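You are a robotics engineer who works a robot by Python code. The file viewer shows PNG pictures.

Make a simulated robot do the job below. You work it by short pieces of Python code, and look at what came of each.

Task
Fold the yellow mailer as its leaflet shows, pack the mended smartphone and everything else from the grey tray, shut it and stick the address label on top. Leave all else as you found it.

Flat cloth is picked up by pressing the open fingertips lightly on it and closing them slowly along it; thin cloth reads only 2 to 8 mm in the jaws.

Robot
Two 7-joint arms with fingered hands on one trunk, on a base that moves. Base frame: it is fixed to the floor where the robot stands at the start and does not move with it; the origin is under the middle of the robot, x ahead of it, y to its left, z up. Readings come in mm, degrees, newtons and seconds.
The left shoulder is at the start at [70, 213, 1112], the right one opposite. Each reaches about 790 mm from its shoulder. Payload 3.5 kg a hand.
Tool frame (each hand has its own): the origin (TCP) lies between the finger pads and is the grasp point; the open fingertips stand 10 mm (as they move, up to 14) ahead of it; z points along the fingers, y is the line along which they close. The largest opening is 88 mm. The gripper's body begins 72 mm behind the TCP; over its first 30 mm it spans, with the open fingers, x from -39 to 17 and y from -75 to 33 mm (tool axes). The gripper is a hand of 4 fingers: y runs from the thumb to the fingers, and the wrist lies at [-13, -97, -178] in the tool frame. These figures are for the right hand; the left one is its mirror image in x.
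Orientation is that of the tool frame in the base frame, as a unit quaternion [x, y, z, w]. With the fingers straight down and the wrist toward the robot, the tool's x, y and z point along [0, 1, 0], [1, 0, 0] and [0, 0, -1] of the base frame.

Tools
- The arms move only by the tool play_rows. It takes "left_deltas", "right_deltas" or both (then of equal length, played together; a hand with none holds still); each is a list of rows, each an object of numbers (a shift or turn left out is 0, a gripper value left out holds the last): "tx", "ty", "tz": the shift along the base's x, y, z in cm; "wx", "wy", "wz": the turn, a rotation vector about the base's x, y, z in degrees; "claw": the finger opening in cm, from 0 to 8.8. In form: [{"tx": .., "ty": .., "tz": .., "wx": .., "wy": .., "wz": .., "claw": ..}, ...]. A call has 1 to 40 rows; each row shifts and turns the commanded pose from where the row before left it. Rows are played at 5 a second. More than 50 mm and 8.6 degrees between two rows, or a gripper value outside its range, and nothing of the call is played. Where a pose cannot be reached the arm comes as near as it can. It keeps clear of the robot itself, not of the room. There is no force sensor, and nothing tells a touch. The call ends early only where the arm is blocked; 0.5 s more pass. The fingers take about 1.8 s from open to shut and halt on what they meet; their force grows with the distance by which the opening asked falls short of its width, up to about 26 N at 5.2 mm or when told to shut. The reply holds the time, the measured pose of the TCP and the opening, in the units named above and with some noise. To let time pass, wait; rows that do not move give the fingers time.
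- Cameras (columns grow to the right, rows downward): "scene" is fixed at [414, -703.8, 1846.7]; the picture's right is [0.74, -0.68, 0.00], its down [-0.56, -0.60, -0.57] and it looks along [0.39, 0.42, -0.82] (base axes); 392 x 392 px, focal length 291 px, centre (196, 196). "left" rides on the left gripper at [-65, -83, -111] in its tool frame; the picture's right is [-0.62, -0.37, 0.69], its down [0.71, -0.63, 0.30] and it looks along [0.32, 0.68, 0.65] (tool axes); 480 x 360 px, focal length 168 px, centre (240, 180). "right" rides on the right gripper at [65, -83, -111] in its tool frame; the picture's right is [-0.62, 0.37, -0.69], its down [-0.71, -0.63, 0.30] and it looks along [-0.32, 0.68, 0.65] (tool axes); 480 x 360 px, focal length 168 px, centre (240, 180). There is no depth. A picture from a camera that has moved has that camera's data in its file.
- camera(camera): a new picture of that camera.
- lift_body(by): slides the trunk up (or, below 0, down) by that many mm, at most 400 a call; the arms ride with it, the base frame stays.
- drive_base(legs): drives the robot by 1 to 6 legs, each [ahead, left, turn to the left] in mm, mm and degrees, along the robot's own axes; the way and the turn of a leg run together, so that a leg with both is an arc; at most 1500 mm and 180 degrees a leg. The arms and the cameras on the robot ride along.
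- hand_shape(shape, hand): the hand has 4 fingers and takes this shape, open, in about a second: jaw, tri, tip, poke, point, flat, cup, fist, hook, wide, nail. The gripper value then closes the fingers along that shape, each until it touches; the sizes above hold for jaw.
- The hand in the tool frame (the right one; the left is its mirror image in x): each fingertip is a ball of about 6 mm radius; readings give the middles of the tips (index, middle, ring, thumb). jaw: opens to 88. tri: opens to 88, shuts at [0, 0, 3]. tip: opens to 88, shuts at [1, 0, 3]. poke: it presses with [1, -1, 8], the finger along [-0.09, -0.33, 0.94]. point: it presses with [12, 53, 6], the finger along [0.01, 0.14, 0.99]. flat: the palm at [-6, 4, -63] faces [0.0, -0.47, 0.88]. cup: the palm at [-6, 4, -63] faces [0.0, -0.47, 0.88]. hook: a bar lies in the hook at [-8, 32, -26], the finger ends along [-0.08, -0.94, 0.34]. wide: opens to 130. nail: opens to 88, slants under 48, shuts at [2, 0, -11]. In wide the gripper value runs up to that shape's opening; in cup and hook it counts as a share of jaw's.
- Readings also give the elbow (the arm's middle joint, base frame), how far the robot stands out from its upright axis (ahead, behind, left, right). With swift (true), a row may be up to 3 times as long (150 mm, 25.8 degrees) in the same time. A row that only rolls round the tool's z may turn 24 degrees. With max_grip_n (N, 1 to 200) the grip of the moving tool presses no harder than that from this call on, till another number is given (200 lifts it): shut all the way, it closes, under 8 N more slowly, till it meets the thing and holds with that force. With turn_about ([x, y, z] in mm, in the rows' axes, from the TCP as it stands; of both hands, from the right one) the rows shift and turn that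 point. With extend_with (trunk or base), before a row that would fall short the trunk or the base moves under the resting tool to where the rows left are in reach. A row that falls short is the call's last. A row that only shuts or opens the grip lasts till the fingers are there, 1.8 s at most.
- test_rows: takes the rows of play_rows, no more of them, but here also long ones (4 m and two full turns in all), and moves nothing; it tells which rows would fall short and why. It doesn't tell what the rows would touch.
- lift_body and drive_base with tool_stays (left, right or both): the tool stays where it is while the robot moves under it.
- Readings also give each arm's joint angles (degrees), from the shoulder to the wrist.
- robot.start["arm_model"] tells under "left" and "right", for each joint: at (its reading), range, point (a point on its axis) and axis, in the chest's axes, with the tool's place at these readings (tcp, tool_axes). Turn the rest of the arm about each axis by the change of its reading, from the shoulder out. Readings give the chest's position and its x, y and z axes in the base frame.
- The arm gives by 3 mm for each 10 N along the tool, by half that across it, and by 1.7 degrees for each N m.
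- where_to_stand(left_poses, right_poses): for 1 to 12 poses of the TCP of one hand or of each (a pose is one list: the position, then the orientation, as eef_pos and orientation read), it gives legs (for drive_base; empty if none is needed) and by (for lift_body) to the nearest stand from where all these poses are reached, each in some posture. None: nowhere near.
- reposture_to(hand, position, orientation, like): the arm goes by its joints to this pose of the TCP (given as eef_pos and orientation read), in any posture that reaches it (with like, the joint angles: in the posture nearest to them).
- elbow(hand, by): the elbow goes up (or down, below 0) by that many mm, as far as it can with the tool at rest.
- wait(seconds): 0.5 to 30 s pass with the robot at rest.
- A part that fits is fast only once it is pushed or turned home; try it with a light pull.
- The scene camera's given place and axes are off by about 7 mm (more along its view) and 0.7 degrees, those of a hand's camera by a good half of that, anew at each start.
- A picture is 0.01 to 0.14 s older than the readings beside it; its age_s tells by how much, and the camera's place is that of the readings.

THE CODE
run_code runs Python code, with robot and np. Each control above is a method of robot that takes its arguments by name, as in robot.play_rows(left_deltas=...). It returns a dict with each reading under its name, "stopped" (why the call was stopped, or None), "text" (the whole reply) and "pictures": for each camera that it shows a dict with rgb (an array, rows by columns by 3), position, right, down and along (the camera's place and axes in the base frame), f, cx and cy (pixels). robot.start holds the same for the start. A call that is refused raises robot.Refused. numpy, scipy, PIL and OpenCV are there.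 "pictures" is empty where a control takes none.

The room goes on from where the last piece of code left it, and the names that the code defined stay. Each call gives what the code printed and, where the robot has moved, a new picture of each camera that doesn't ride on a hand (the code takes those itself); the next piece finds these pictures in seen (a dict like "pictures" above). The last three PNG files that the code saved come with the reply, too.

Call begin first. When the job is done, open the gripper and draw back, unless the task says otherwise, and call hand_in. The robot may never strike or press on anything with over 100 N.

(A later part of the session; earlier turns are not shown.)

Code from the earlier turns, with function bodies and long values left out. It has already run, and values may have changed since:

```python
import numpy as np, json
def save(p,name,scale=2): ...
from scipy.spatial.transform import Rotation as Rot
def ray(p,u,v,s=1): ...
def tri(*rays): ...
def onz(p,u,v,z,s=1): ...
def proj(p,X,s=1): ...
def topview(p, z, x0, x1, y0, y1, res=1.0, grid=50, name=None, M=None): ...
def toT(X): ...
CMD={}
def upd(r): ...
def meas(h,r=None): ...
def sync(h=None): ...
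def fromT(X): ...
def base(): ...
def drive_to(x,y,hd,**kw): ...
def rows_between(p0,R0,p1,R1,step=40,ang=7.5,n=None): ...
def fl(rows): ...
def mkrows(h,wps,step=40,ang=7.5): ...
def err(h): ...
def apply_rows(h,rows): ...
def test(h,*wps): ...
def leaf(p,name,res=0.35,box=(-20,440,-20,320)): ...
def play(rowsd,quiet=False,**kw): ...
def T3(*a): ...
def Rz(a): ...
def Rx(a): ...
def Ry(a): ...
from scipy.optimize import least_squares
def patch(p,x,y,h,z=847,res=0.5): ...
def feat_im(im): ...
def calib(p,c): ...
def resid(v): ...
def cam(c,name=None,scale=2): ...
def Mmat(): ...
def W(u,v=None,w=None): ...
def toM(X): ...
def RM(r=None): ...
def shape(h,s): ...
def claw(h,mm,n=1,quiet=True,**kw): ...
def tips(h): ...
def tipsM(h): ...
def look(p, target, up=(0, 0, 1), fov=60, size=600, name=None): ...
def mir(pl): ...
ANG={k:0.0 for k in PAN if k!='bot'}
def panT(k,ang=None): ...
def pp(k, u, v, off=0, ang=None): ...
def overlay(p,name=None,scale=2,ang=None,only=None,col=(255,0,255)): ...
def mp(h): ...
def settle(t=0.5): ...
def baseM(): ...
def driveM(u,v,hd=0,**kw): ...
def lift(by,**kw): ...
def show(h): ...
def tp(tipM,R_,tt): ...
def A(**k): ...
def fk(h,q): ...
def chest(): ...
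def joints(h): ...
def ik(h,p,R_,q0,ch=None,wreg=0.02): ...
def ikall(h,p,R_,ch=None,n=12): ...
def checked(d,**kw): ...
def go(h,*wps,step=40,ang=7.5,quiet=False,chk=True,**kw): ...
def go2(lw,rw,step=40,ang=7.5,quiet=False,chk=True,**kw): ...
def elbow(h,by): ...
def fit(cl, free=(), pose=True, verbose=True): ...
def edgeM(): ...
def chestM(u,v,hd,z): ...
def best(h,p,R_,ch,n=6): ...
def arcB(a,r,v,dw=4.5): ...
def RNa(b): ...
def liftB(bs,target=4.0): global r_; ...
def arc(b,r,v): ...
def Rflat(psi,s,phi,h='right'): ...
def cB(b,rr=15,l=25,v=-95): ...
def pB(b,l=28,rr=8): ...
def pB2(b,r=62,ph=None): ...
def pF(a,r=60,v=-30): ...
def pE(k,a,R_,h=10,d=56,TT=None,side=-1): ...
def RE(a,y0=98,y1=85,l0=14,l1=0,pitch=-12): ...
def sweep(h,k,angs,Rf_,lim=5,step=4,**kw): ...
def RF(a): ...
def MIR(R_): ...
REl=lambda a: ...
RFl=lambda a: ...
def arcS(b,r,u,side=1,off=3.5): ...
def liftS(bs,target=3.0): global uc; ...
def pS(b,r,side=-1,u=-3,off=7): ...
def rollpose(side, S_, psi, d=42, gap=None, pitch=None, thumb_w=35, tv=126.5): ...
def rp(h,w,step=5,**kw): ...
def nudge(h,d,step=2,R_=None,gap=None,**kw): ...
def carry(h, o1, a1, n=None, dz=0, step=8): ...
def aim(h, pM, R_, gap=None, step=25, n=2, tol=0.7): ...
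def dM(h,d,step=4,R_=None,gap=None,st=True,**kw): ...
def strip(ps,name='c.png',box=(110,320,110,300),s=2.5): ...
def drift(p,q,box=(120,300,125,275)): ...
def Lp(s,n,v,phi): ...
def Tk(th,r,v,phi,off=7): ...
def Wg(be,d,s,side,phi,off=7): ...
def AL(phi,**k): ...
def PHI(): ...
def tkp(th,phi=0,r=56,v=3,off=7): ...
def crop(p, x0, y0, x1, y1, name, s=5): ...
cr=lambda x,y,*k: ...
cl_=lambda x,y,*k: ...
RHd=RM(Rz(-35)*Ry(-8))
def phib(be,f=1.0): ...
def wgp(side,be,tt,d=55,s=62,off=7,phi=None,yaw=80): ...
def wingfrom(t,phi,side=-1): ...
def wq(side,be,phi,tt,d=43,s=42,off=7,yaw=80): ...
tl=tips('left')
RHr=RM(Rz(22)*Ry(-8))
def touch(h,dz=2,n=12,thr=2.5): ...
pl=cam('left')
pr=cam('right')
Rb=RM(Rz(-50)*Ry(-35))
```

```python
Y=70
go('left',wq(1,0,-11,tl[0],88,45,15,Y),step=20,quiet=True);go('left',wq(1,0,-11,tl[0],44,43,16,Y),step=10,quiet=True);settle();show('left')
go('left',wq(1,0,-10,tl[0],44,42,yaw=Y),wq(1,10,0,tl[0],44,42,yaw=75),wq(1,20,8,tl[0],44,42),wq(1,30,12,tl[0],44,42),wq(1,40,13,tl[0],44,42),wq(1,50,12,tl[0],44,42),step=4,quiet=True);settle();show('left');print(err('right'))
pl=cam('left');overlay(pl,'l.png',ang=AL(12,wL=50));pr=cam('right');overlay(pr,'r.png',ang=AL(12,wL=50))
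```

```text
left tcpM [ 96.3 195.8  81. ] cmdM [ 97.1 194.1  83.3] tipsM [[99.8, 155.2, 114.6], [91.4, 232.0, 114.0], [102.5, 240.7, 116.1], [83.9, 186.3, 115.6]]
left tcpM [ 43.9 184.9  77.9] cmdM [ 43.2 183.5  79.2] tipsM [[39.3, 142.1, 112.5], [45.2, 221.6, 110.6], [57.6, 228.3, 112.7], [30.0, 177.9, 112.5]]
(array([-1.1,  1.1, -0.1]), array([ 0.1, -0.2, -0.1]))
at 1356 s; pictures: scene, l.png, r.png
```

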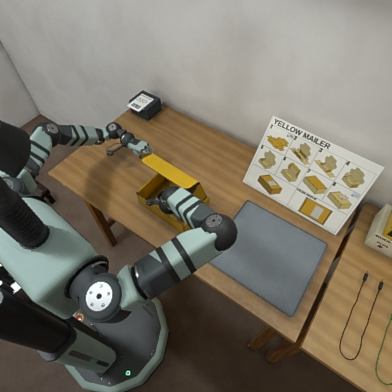

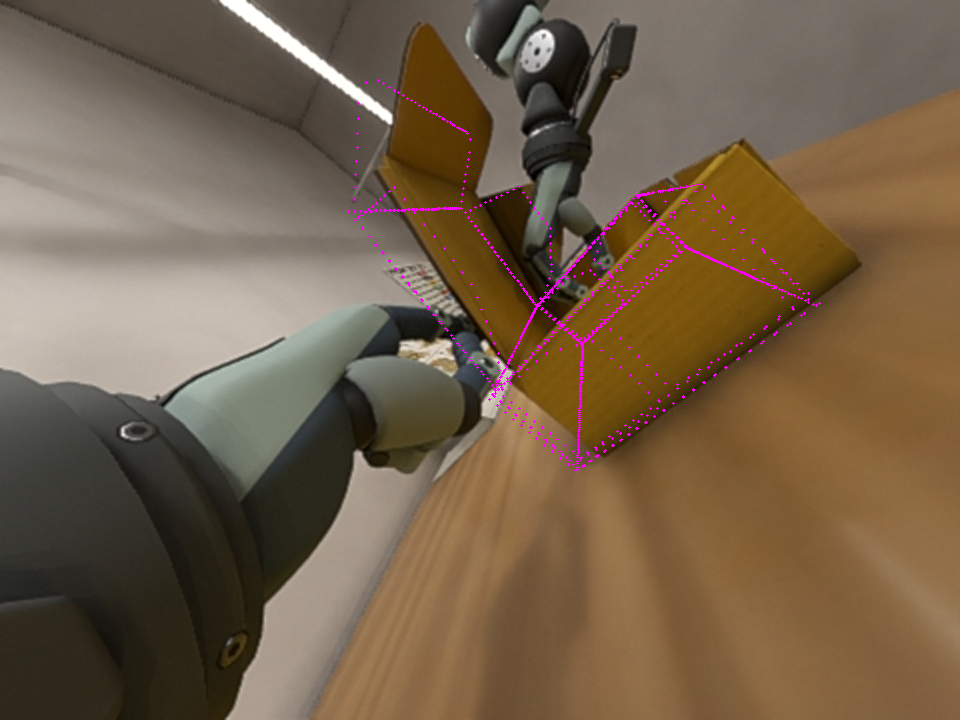

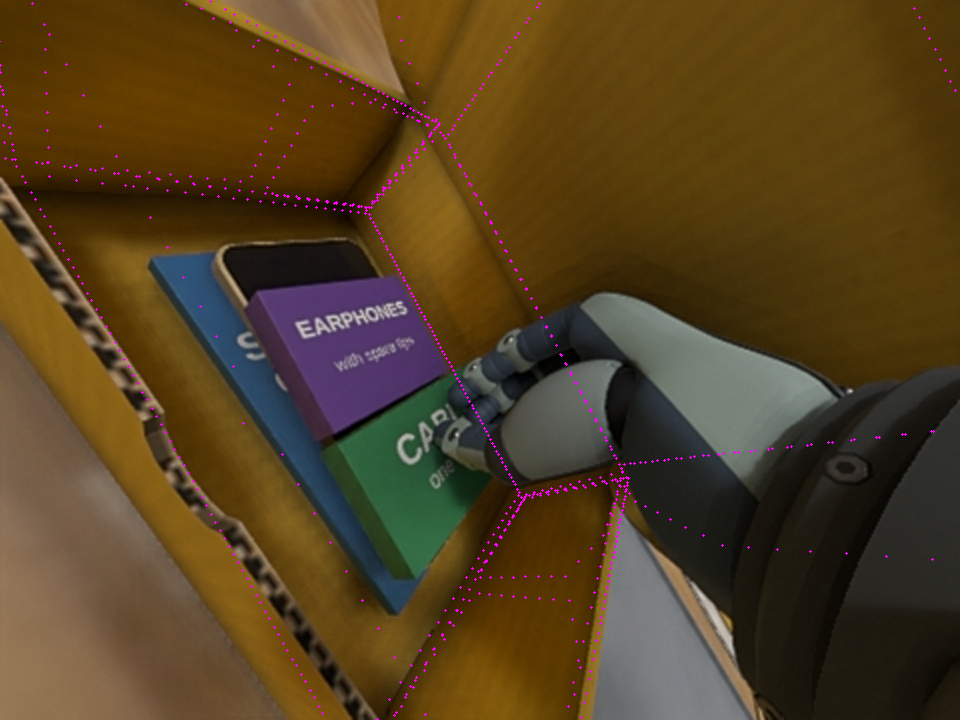

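```python
ANG['lid']=20.;ANG['wL']=25.
fit([(pl,860,264,2,'SL',-77.5,119),(pl,742,140,2,'F',-153,116.5),(pl,583,461,2,'SL',78,119),(pl,513,372,2,'SL',78,196),(pl,378,171,2,'lid',302.5,108),(pl,523,183,2,'wR',273,-175),(pl,478,197,2,'lid',302.5,-108),(pr,407,104,2,'B',154,112),(pr,343,200,2,'bot',75,110),(pr,628,470,2,'B',154,-112)],free=['lid'])
print(PHI(),wingfrom(tipsM('left')[0],PHI(),1));show('left');show('right')
overlay(pl,'l.png');overlay(pr,'r.png')
```

```text
MF {'o': array([ 778.9, -177.6,  841. ]), 'a': np.float64(10.022217219060886)} {'lid': 15.4} res px [ 0.9 -0.6 -0.6  0.1  8.7 -0.9 -2.3  5.1 -2.8 -2.2  4.3 -0.7 -4.1  0.9  3.7  4.  -0.9  4.6 -5.1 -2.2]
16.442022903497346 (np.float64(17.0), np.float64(29.5), np.float64(36.0))
left tcpM [ 71.1 180.5  77.9] cmdM [ 70.3 179.2  79.2] tipsM [[63.0, 138.3, 112.5], [75.4, 217.1, 110.6], [88.3, 222.7, 112.7], [56.7, 174.7, 112.5]]
right tcpM [ 11.3 -32.5  52.2] cmdM [ 12.2 -33.8  52.3] tipsM [[20.0, -24.5, 50.5], [23.6, -38.0, 49.4], [28.7, -51.5, 52.5], [2.7, -35.5, 49.2]]
at 1356 s; pictures: l.png, r.png
```

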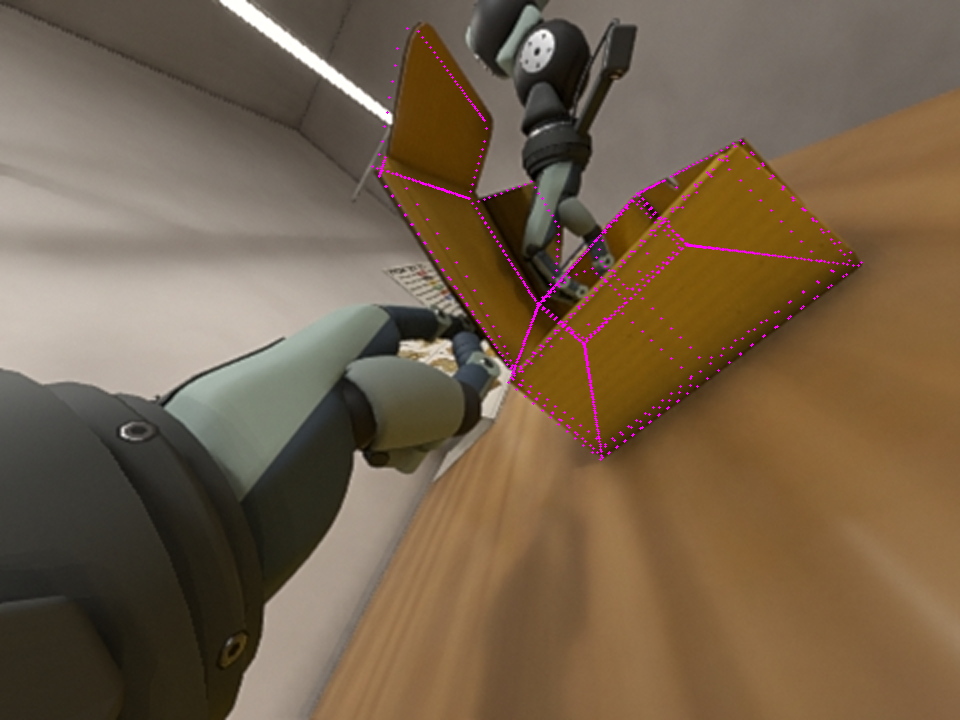

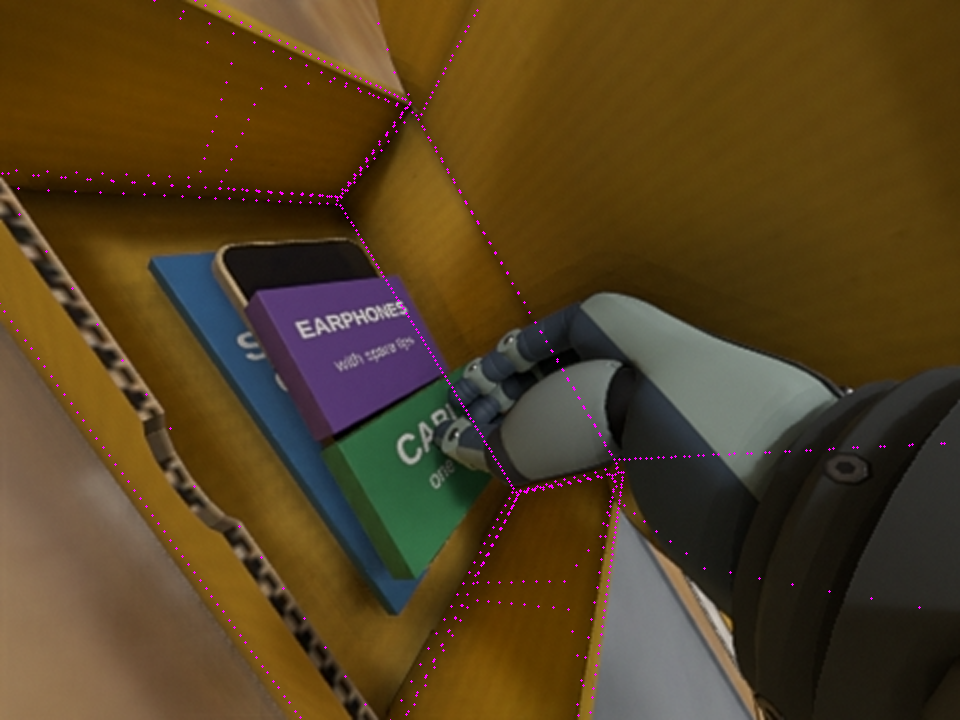

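```python
def fit6(cl,free=()):
    free=list(free);v0=np.array([0,0,0,0,0,0]+[ANG[k] for k in free],float)
    def f(v):
        an=dict(ANG);an.update(zip(free,v[6:]));R_=Rot.from_rotvec(v[3:6],degrees=True)
        return np.concatenate([(proj(p,W(R_.apply(pp(k,u,vv,0,an))+v[:3]),s)-[x,y])/s for p,x,y,s,k,u,vv in cl])
    s=least_squares(f,v0);print('shift',s.x[:3],'rot',s.x[3:6],dict(zip(free,s.x[6:].round(1))),'res',f(s.x));return s.x
x=fit6([(pl,860,264,2,'SL',-77.5,119),(pl,742,140,2,'F',-153,116.5),(pl,583,461,2,'SL',78,119),(pl,513,372,2,'SL',78,196),(pl,378,171,2,'lid',302.5,108),(pl,523,183,2,'wR',273,-175),(pl,478,197,2,'lid',302.5,-108),(pr,407,104,2,'B',154,112),(pr,343,200,2,'bot',75,110),(pr,628,470,2,'B',154,-112),(pr,160,412,2,'F',-153,10),(pr,232,520,2,'F',-153,-10)],free=['lid'])
crop(pl,440,100,900,500,'l.png',4);print(err('left'),err('right'))
```

```text
shift [0.4 1.6 1.6] rot [ 0.1 -0.7 -0.5] {'lid': np.float64(14.9)} res [ 0.5  0.3 -0.7 -0.6  6.3 -1.1 -4.4  4.3 -5.  -3.8  4.  -2.1 -4.5 -0.5  5.2  1.3  0.5  2.6 -3.7 -2.5  0.5  2.6 -1.  -1.2]
(array([ 0.6,  1.4, -1.3]), array([-0.4, -0.1,  0.2])) (array([-1.1,  1.1, -0.1]), array([ 0.1, -0.2, -0.1]))
at 1356 s; pictures: l.png
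```

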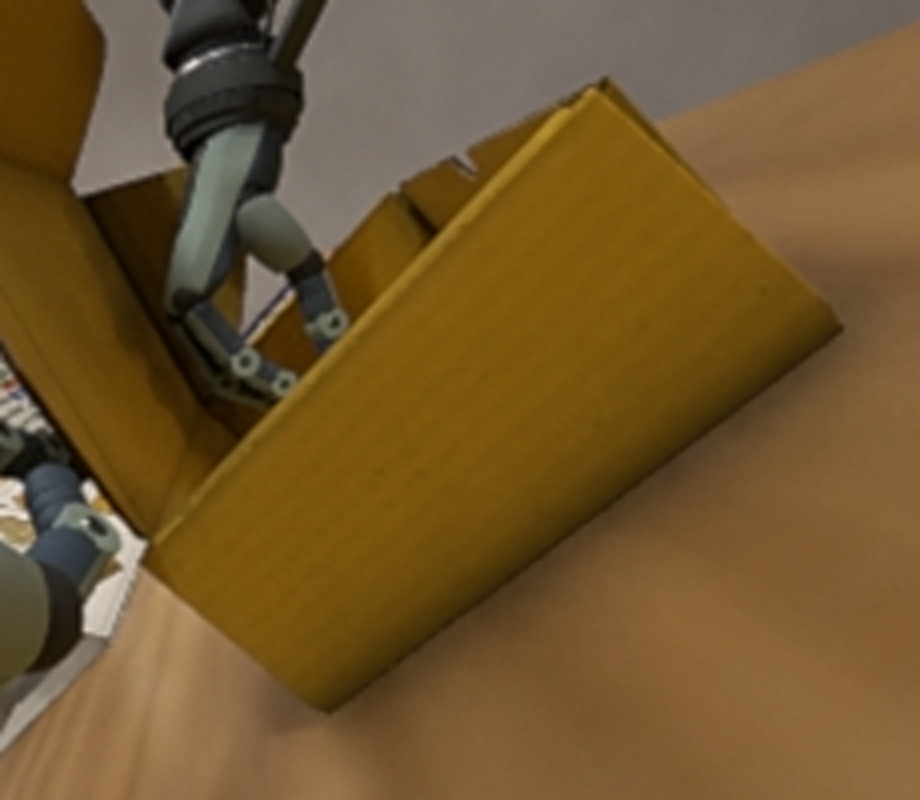

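```python
fit([(pl,860,264,2,'SL',-77.5,119),(pl,742,140,2,'F',-153,116.5),(pl,605,456,2,'SL',78,119),(pl,511,380,2,'SL',78,196),(pl,378,171,2,'lid',302.5,108),(pl,478,197,2,'lid',302.5,-108),(pr,407,104,2,'B',154,112),(pr,343,200,2,'bot',75,110),(pr,160,412,2,'F',-153,10),(pr,232,520,2,'F',-153,-10)],free=['lid'])
print(PHI(),wingfrom(tipsM('left')[0],PHI(),1))
go('left',wq(1,5,8,tl[0],36,40,yaw=72),wq(1,5,6,tl[0],44,42,yaw=72),step=4,quiet=True)
dM('right',(0,0,-3.5));print(err('right'))
go('left',wq(1,20,10,tl[0],45,42,yaw=75),wq(1,30,14,tl[0],45,42),wq(1,40,15,tl[0],45,42),step=3,quiet=True);settle();show('left');print(err('right'))
pl=cam('left');overlay(pl,'l.png',ang=AL(15,wL=40));pr=cam('right');overlay(pr,'r.png',ang=AL(15,wL=40))
```

```text
MF {'o': array([ 778.3, -175.5,  841. ]), 'a': np.float64(9.852664572196733)} {'lid': 16.4} res px [ 2.9 -0.2  0.5 -0.4 -2.2  2.6 -1.6  1.8 -2.2 -4.  -3.3 -0.1  2.9  2.4 -1.6  3.3  0.7  2.6 -0.8 -2. ]
17.45578993100463 (np.float64(17.3), np.float64(27.5), np.float64(36.1))
right tcp [ 13.6 -35.1  53.1] tips [[22.2, -27.1, 51.4], [25.8, -40.6, 50.3], [31.0, -54.1, 53.3], [5.5, -37.6, 51.0]] gap 6.6
(array([0.9, 0.9, 4.3]), array([ 0.2, -0.2, -0.2]))
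left tcpM [ 46.8 190.1  76. ] cmdM [ 46.9 188.8  78.7] tipsM [[41.6, 148.2, 108.4], [48.3, 226.8, 108.8], [60.7, 233.4, 110.9], [33.1, 183.0, 110.6]]
(array([1.2, 1.4, 4.3]), array([ 0.2, -0.2, -0.2]))
at 1362 s; pictures: scene, l.png, r.png
```

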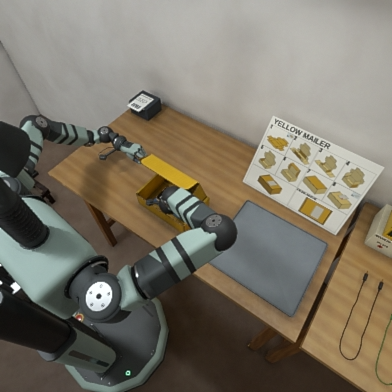

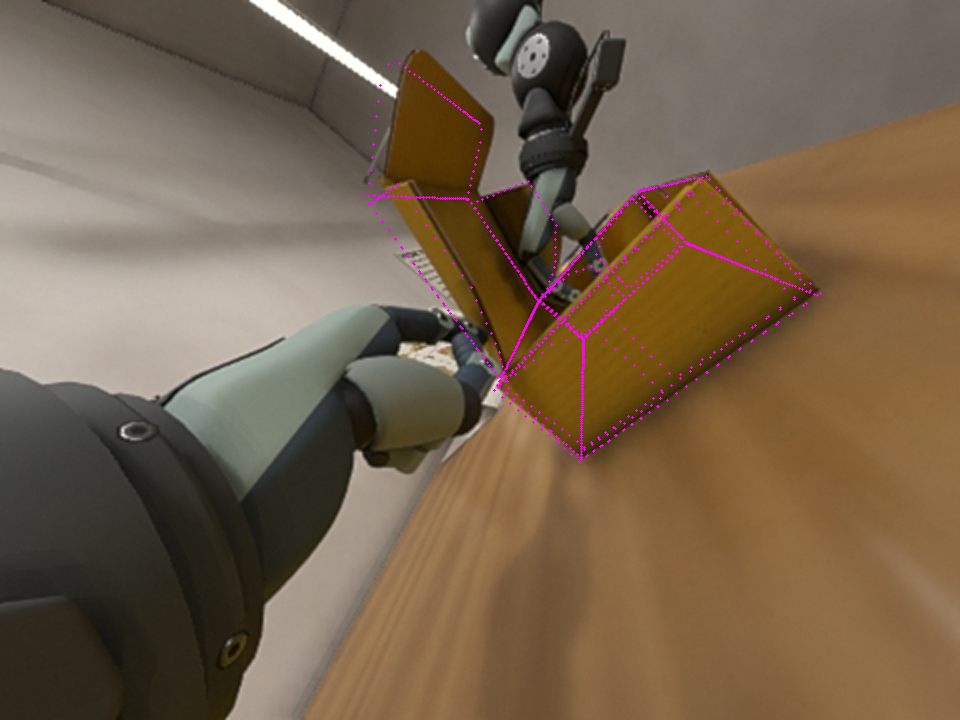

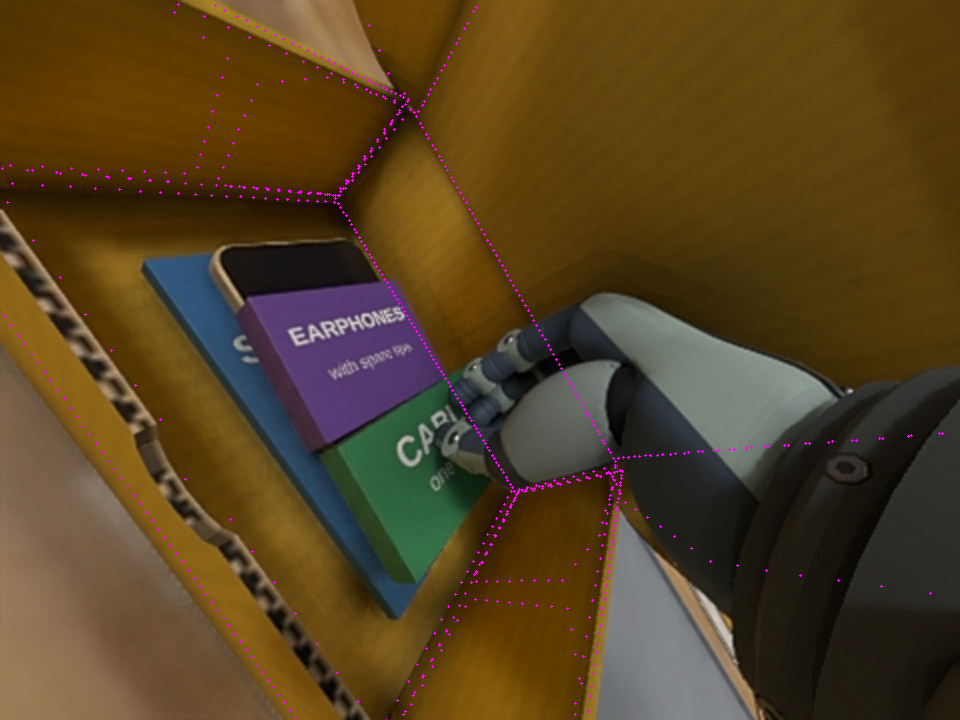

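```python
go('left',wq(1,50,15,tl[0],44,43),wq(1,60,14,tl[0],43,44),wq(1,75,10,tl[0],42,45),wq(1,90,6,tl[0],42,46),step=4,quiet=True);settle();show('left');print(err('right'))
pl=cam('left');overlay(pl,'l.png',ang=AL(6,wL=90));pr=cam('right');overlay(pr,'r.png',ang=AL(6,wL=90))
```

```text
left tcpM [ 32.  158.4  84.3] cmdM [ 33.9 156.8  85.5] tipsM [[27.2, 115.7, 119.7], [33.7, 195.0, 117.2], [46.2, 201.6, 119.2], [18.2, 151.3, 118.9]]
(array([1.1, 1.1, 4.2]), array([ 0.2, -0.2, -0.2]))
at 1365 s; pictures: scene, l.png, r.png
```

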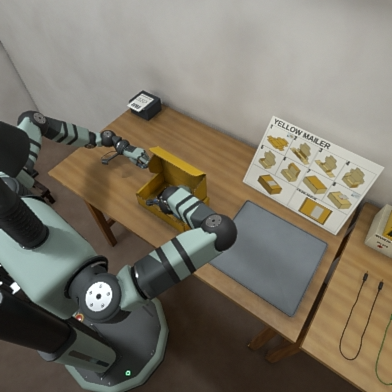

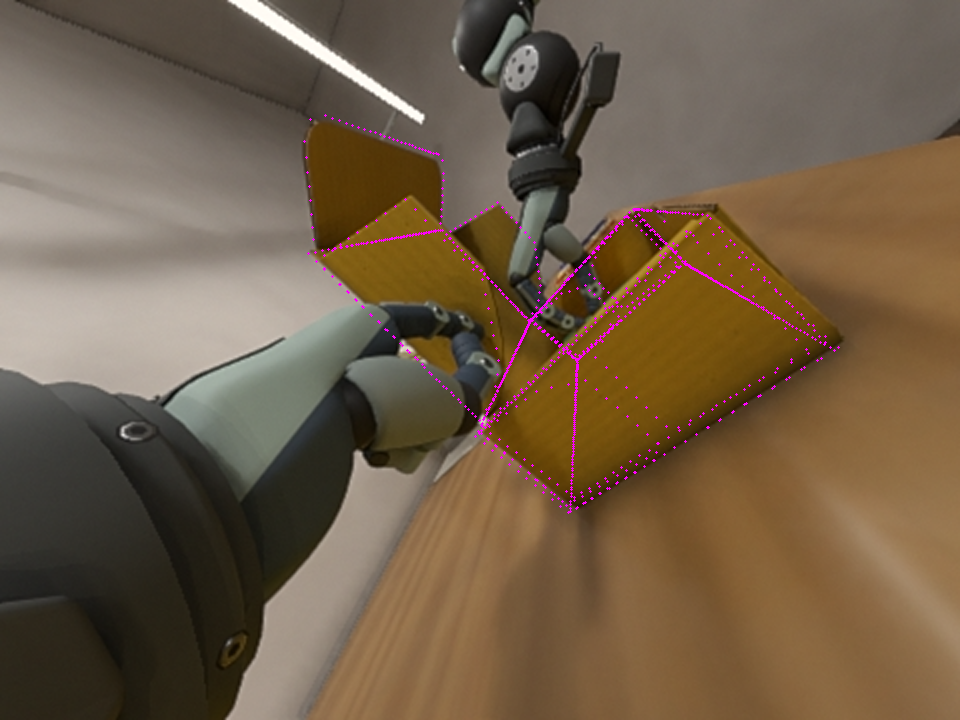

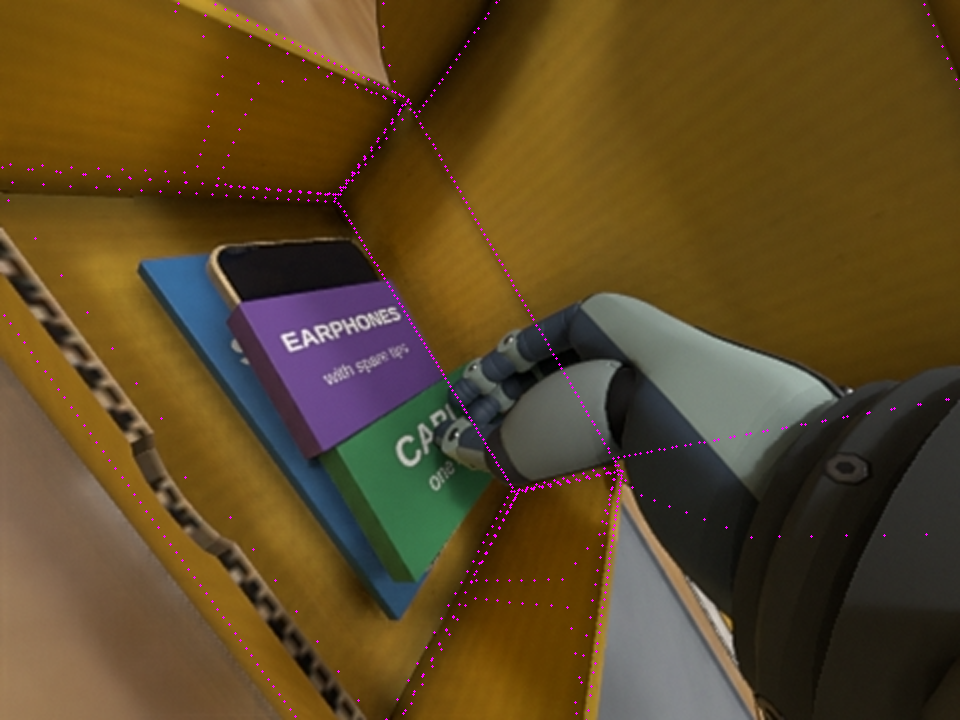

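```python
go('left',wq(1,103,3,tl[0],42,46),wq(1,115,0,tl[0],42,46),wq(1,125,-3,tl[0],42,46),wq(1,134,-5,tl[0],42,46),step=6,quiet=True);show('left')
pl0=cam('left')
go('left',wq(1,110,-2,tl[0],42,46),wq(1,80,0,tl[0],42,46),step=12,quiet=True)
dM('right',(0,0,30),step=10)
go('left',tp((0,200,170),RM(Rz(-55)*Ry(-35)),tl[0]),step=20,quiet=True);settle()
overlay(pl0,'l0.png',ang=AL(-5,wL=133))
pl=cam('left');overlay(pl,'l.png',ang=AL(-2,wL=93));pr=cam('right');overlay(pr,'r.png',ang=AL(-2,wL=93))
```

```text
left tcpM [ 49.5 128.   92.1] cmdM [ 49.6 125.7  93.1] tipsM [[45.2, 87.1, 125.5], [51.1, 164.5, 125.0], [63.6, 171.1, 127.1], [35.6, 120.8, 126.7]]
right tcp [ 12.1 -34.5  77.3] tips [[20.7, -26.5, 75.6], [24.4, -40.0, 74.5], [29.6, -53.4, 77.5], [2.2, -37.8, 73.9]] gap 8.3
at 1373 s; pictures: scene, l0.png, l.png, r.png
```

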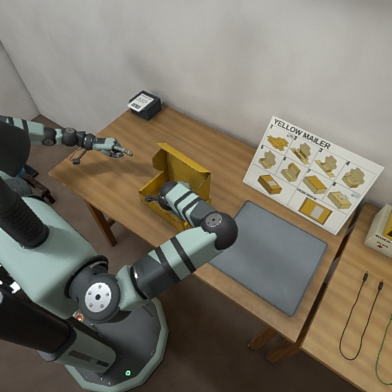

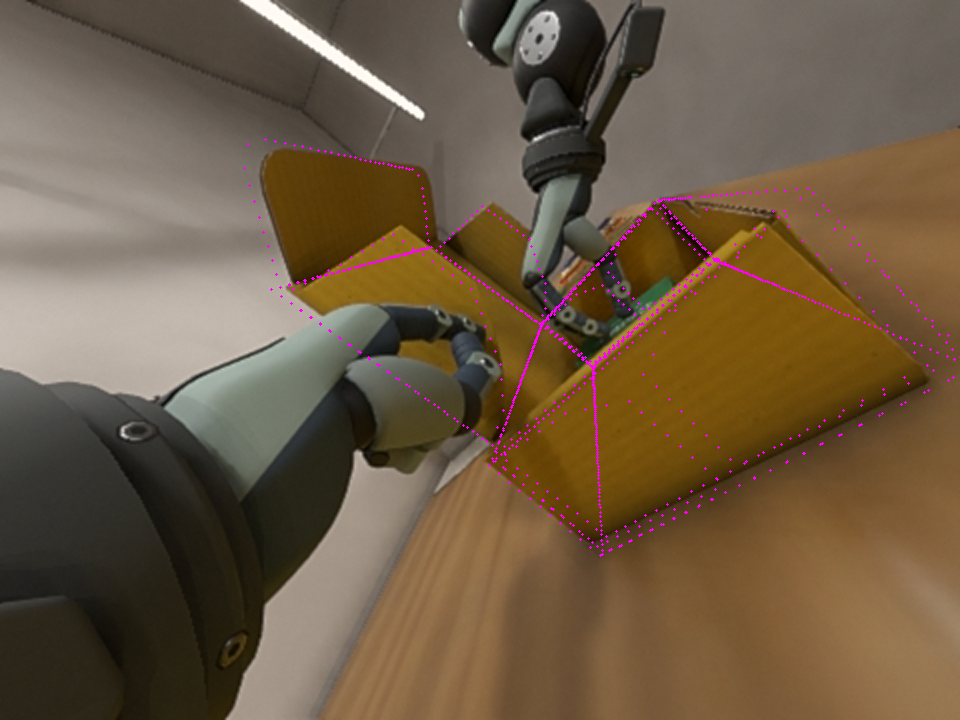

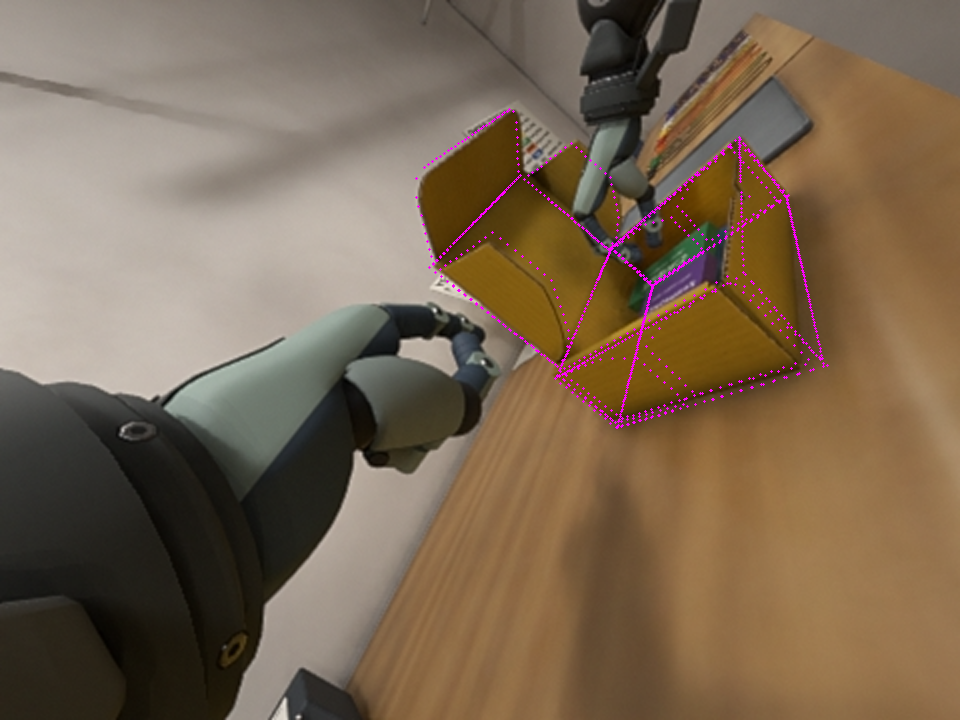

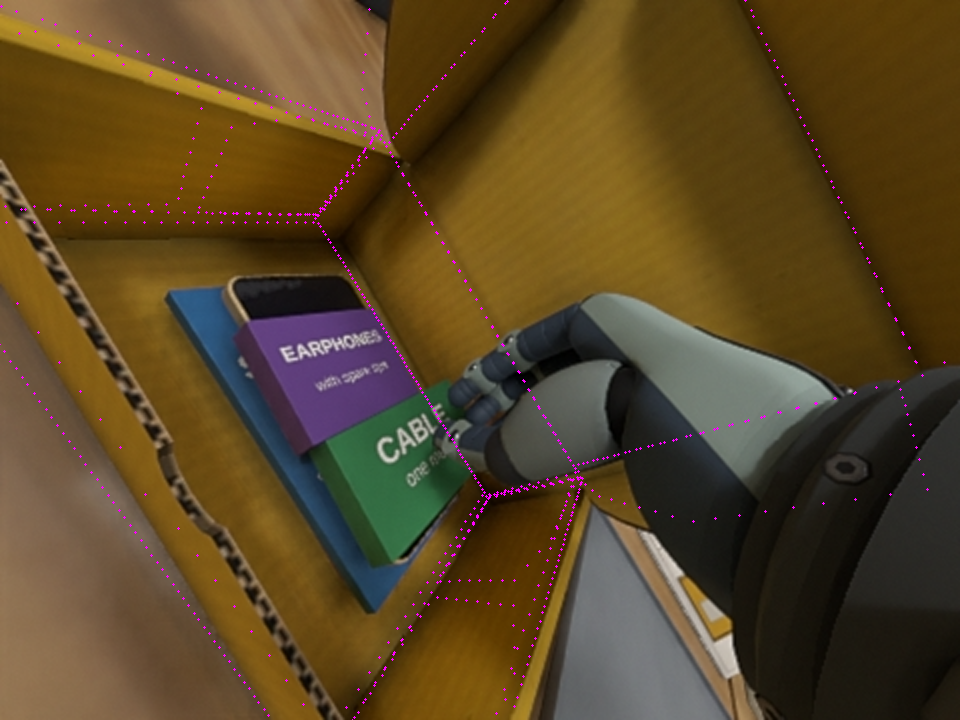

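```python
ANG['lid']=-3.;ANG['wL']=88.
crop(pl,400,90,840,450,'l.png',5)
fit([(pl,798,368,2,'SL',-77.5,119),(pl,620,421,2,'SL',78,119),(pl,558,372,2,'SL',78,196),(pl,722,281,2,'F',-153,116.5),(pl,741,145,2,'F',-153,-116.5),(pl,437,268,2,'lid',302.5,108),(pl,487,243,2,'wL',273,175),(pl,544,288,2,'wL',217,175),(pl,577,144,2,'wR',273,-175),(pr,400,157,2,'B',154,112),(pr,338,240,2,'bot',75,110),(pr,168,440,2,'F',-153,10),(pr,222,528,2,'F',-153,-10),(pr,592,500,2,'B',154,-112)],free=['lid','wL','wR','F'])
print(PHI());overlay(pr,'r.png');topview(pr,43,-100,100,-130,130,res=0.3,grid=20,name='ta.png',M=Mmat())
print([toM(onz(pr,x,y,841+z,2)).round(0) for x,y,z in [(167,291,19),(374,606,19),(226,282,27)]])
```

```text
MF {'o': array([ 781.8, -183.2,  841. ]), 'a': np.float64(6.561605264495743)} {'lid': -2.6, 'wL': 83.3, 'wR': 103.1, 'F': 89.0} res px [ 4.4 -0.7 -4.  -0.9 -2.3  0.  -1.4  0.4 -0.5 -4.5 -1.2 -1.5 -0.2 -0.5  0.2  0.5 -1.8 -1.4  2.   2.6  0.3  1.1  1.6  2.3 -2.  -2.2 -3.5 -3.7]
-1.5304305292856242
[array([-40.,  76.,  19.]), array([-33., -80.,  19.]), array([-22.,  74.,  27.])]
at 1373 s; pictures: l.png, r.png, ta.png
```

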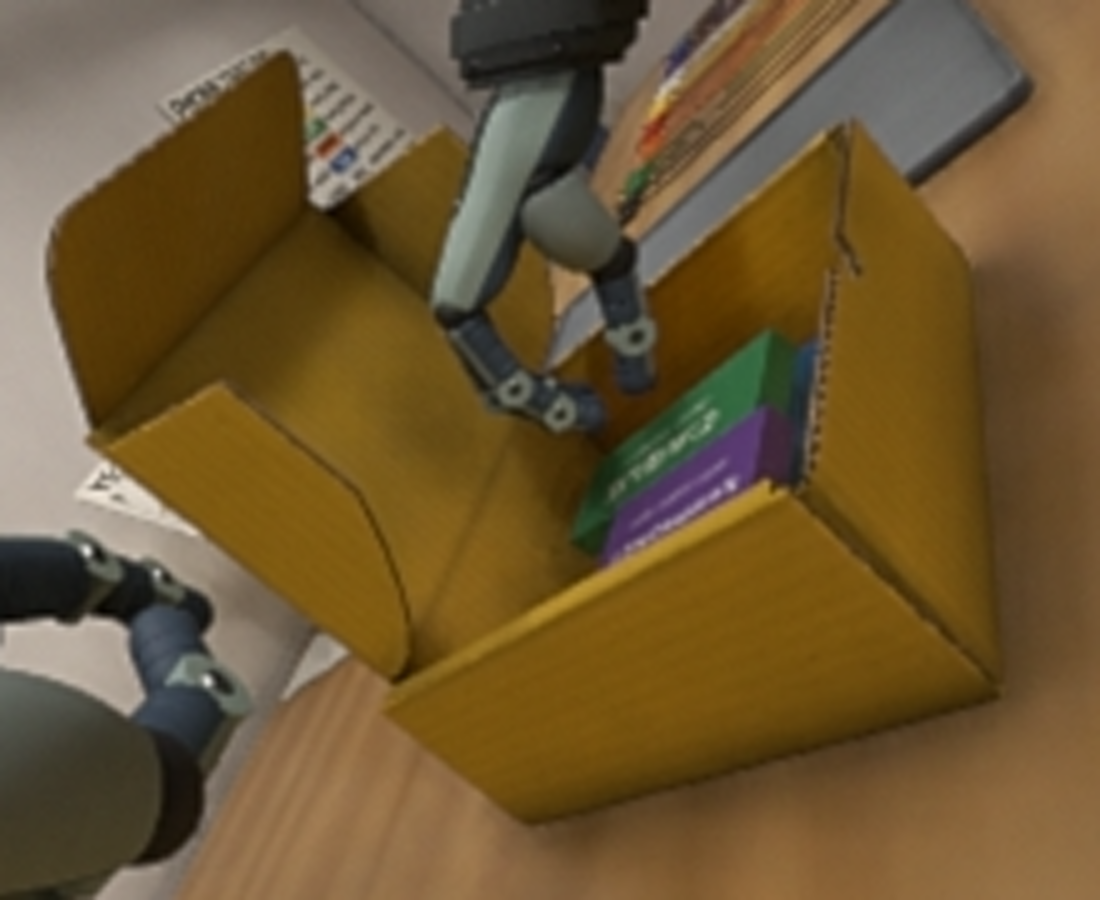

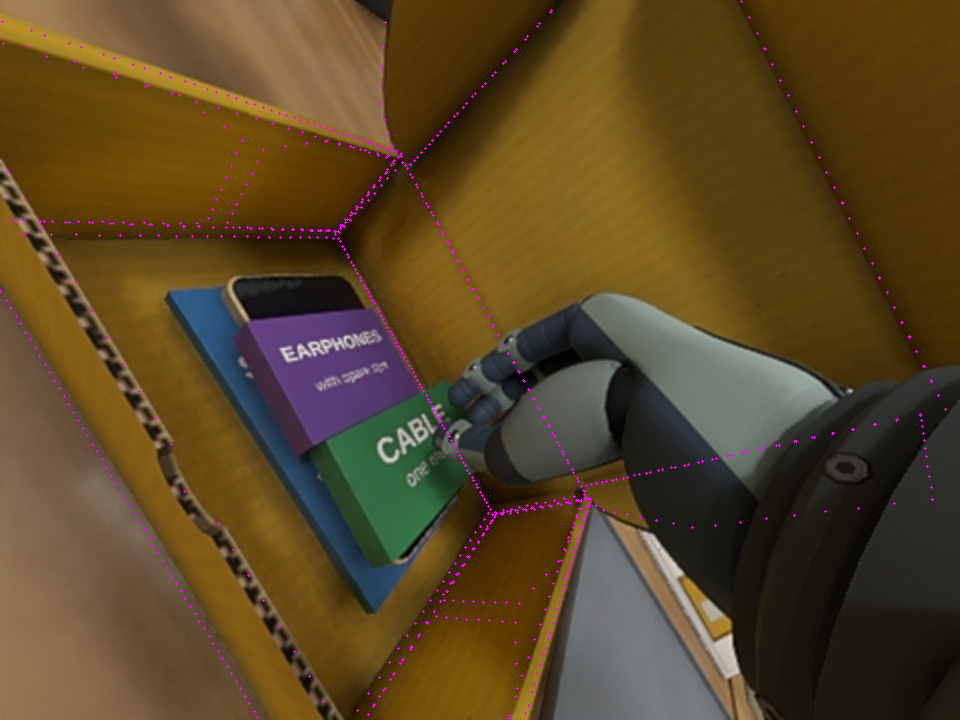

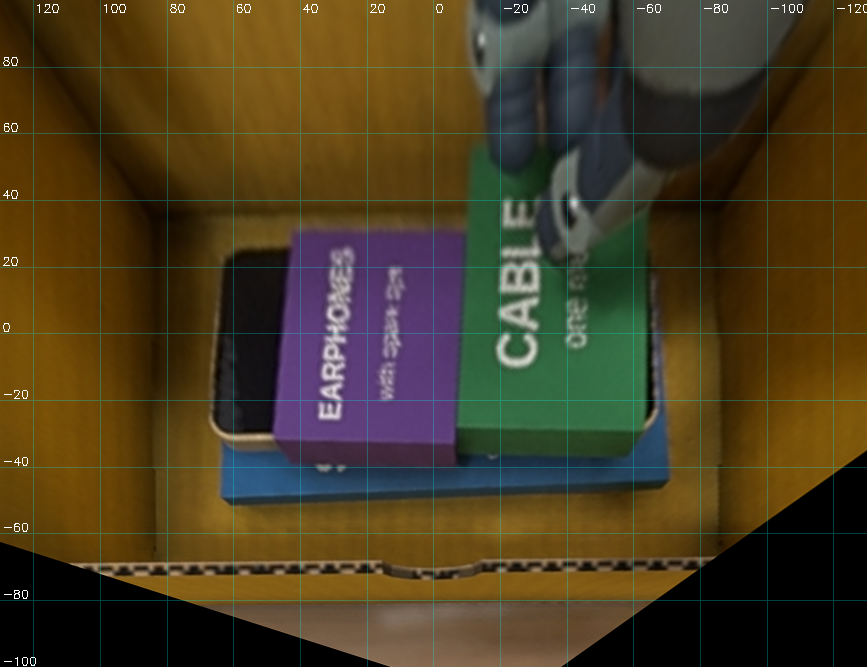

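```python
RHr=RM(Rz(25)*Ry(-5))
aim('right',(0,16,60),RHr,step=15,n=1)
e=touch('right',2.5,10,6)
go('left',wq(1,65,-1,tl[0],52,63),step=20,quiet=True)
go('left',*[wq(1,b,f,tl[0],52,63) for b,f in [(85,-1),(105,-2),(120,-4),(128,-6),(134,-7)]],step=3,quiet=True);settle();show('left')
pl0=cam('left');pr0=cam('right')
go('left',wq(1,110,-3,tl[0],52,63),wq(1,80,-2,tl[0],52,63),step=12,quiet=True)
dM('right',(0,0,30),step=10)
go('left',tp((-40,200,190),RM(Rz(-55)*Ry(-25)),tl[0]),step=20,quiet=True);settle()
overlay(pl0,'l0.png',ang=AL(-7,wL=133))
pl=cam('left');overlay(pl,'l.png',ang=AL(-2,wL=93));pr=cam('right');overlay(pr,'r.png',ang=AL(-2,wL=93))
```

```text
right tcpM [-0.1 15.4 59.6] cmdM [ 0.6 13.8 62. ] tipsM [[7.3, 24.5, 57.3], [12.7, 11.5, 56.2], [19.7, -1.1, 59.2], [-9.6, 10.8, 56.8]]
right touch at [ 0.4 14.1 52.8] err 8.2 [[7.8, 23.2, 50.5], [13.1, 10.3, 49.4], [20.2, -2.3, 52.4], [-8.6, 10.2, 50.0]]
left tcpM [ 46.4 118.  113.7] cmdM [ 46.2 118.8 111.9] tipsM [[42.1, 77.2, 147.3], [47.8, 154.6, 146.5], [60.3, 161.2, 148.6], [32.4, 110.9, 148.3]]
right tcp [ 0.2 14.9 74.4] tips [[7.5, 24.0, 72.1], [12.9, 11.0, 71.1], [20.0, -1.6, 74.0], [-9.7, 9.6, 70.0]] gap 6.9
at 1396 s; pictures: scene, l0.png, l.png, r.png
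```

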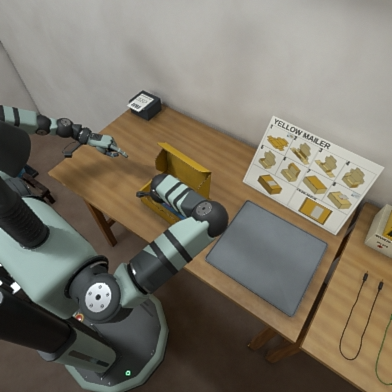

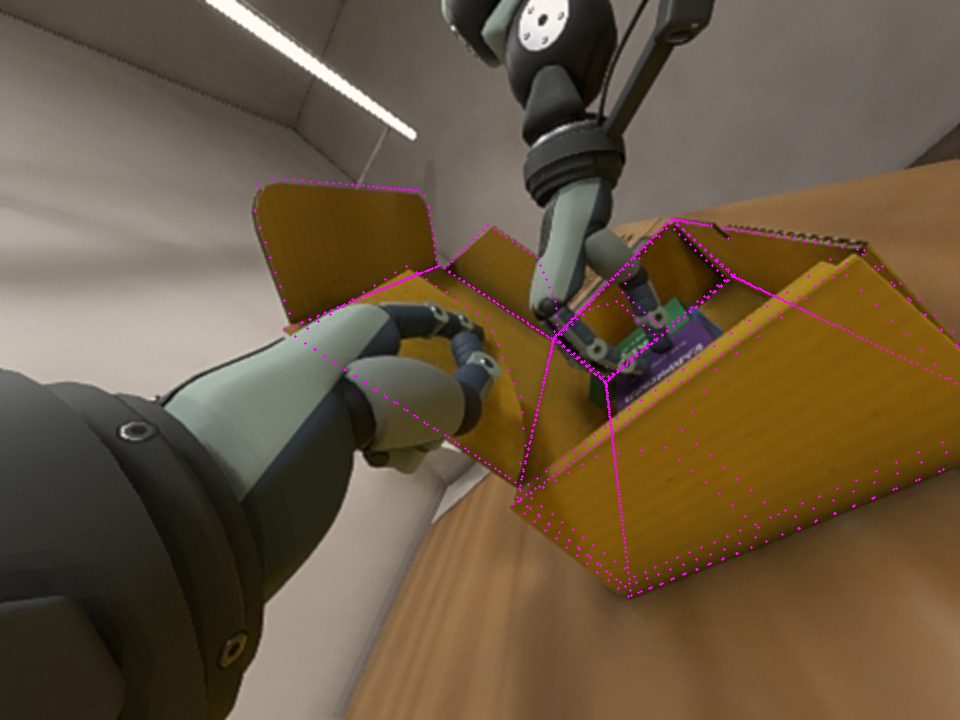

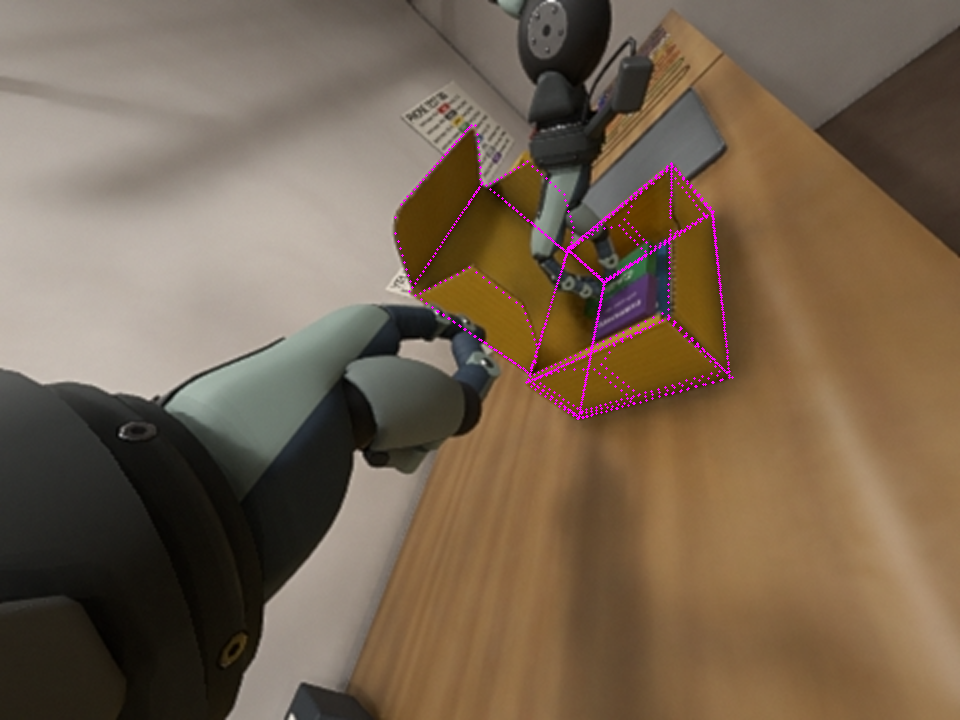

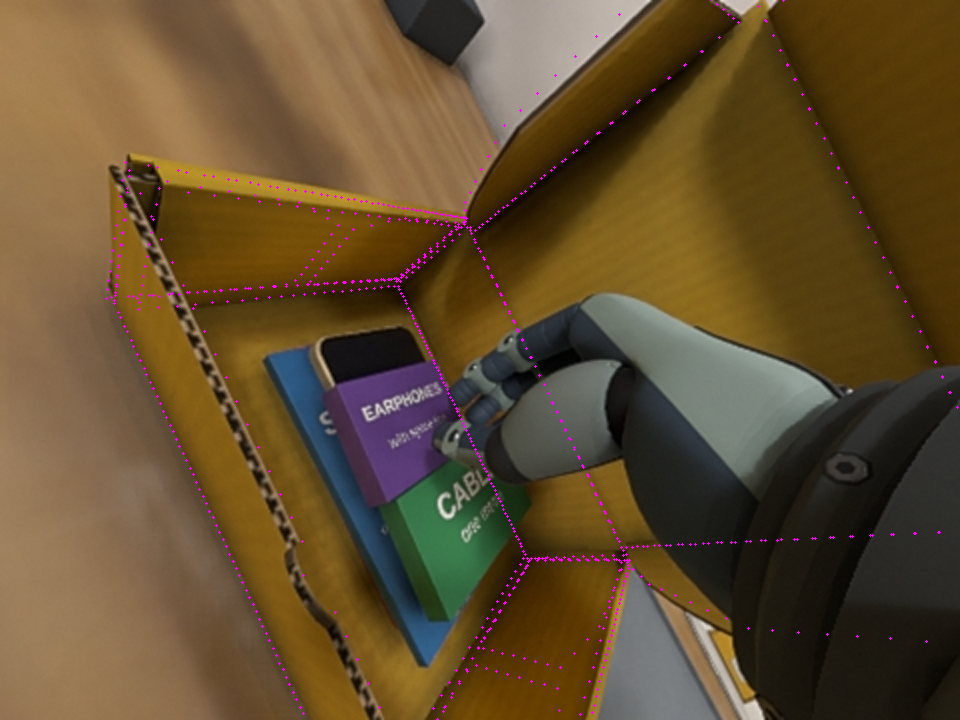

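```python
go('right',(W(-10,10,112),RHr),(W(-55,-30,118),RM(Rz(30)*Ry(-3))),(W(-60,-150,135),RM(Rz(45)*Ry(-5))),(W(-60,-215,190),RM(Rz(55)*Ry(-15)),88),step=25,quiet=True)
shape('left','jaw');settle()
go('left',(W(-60,215,190),RM(Rz(-55)*Ry(-15))),quiet=True);settle()
pl=cam('left');pr=cam('right');crop(pr,260,70,620,430,'r.png',6);crop(pl,340,70,700,430,'l.png',6)
```

```text
at 1403 s; pictures: scene, r.png, l.png
```

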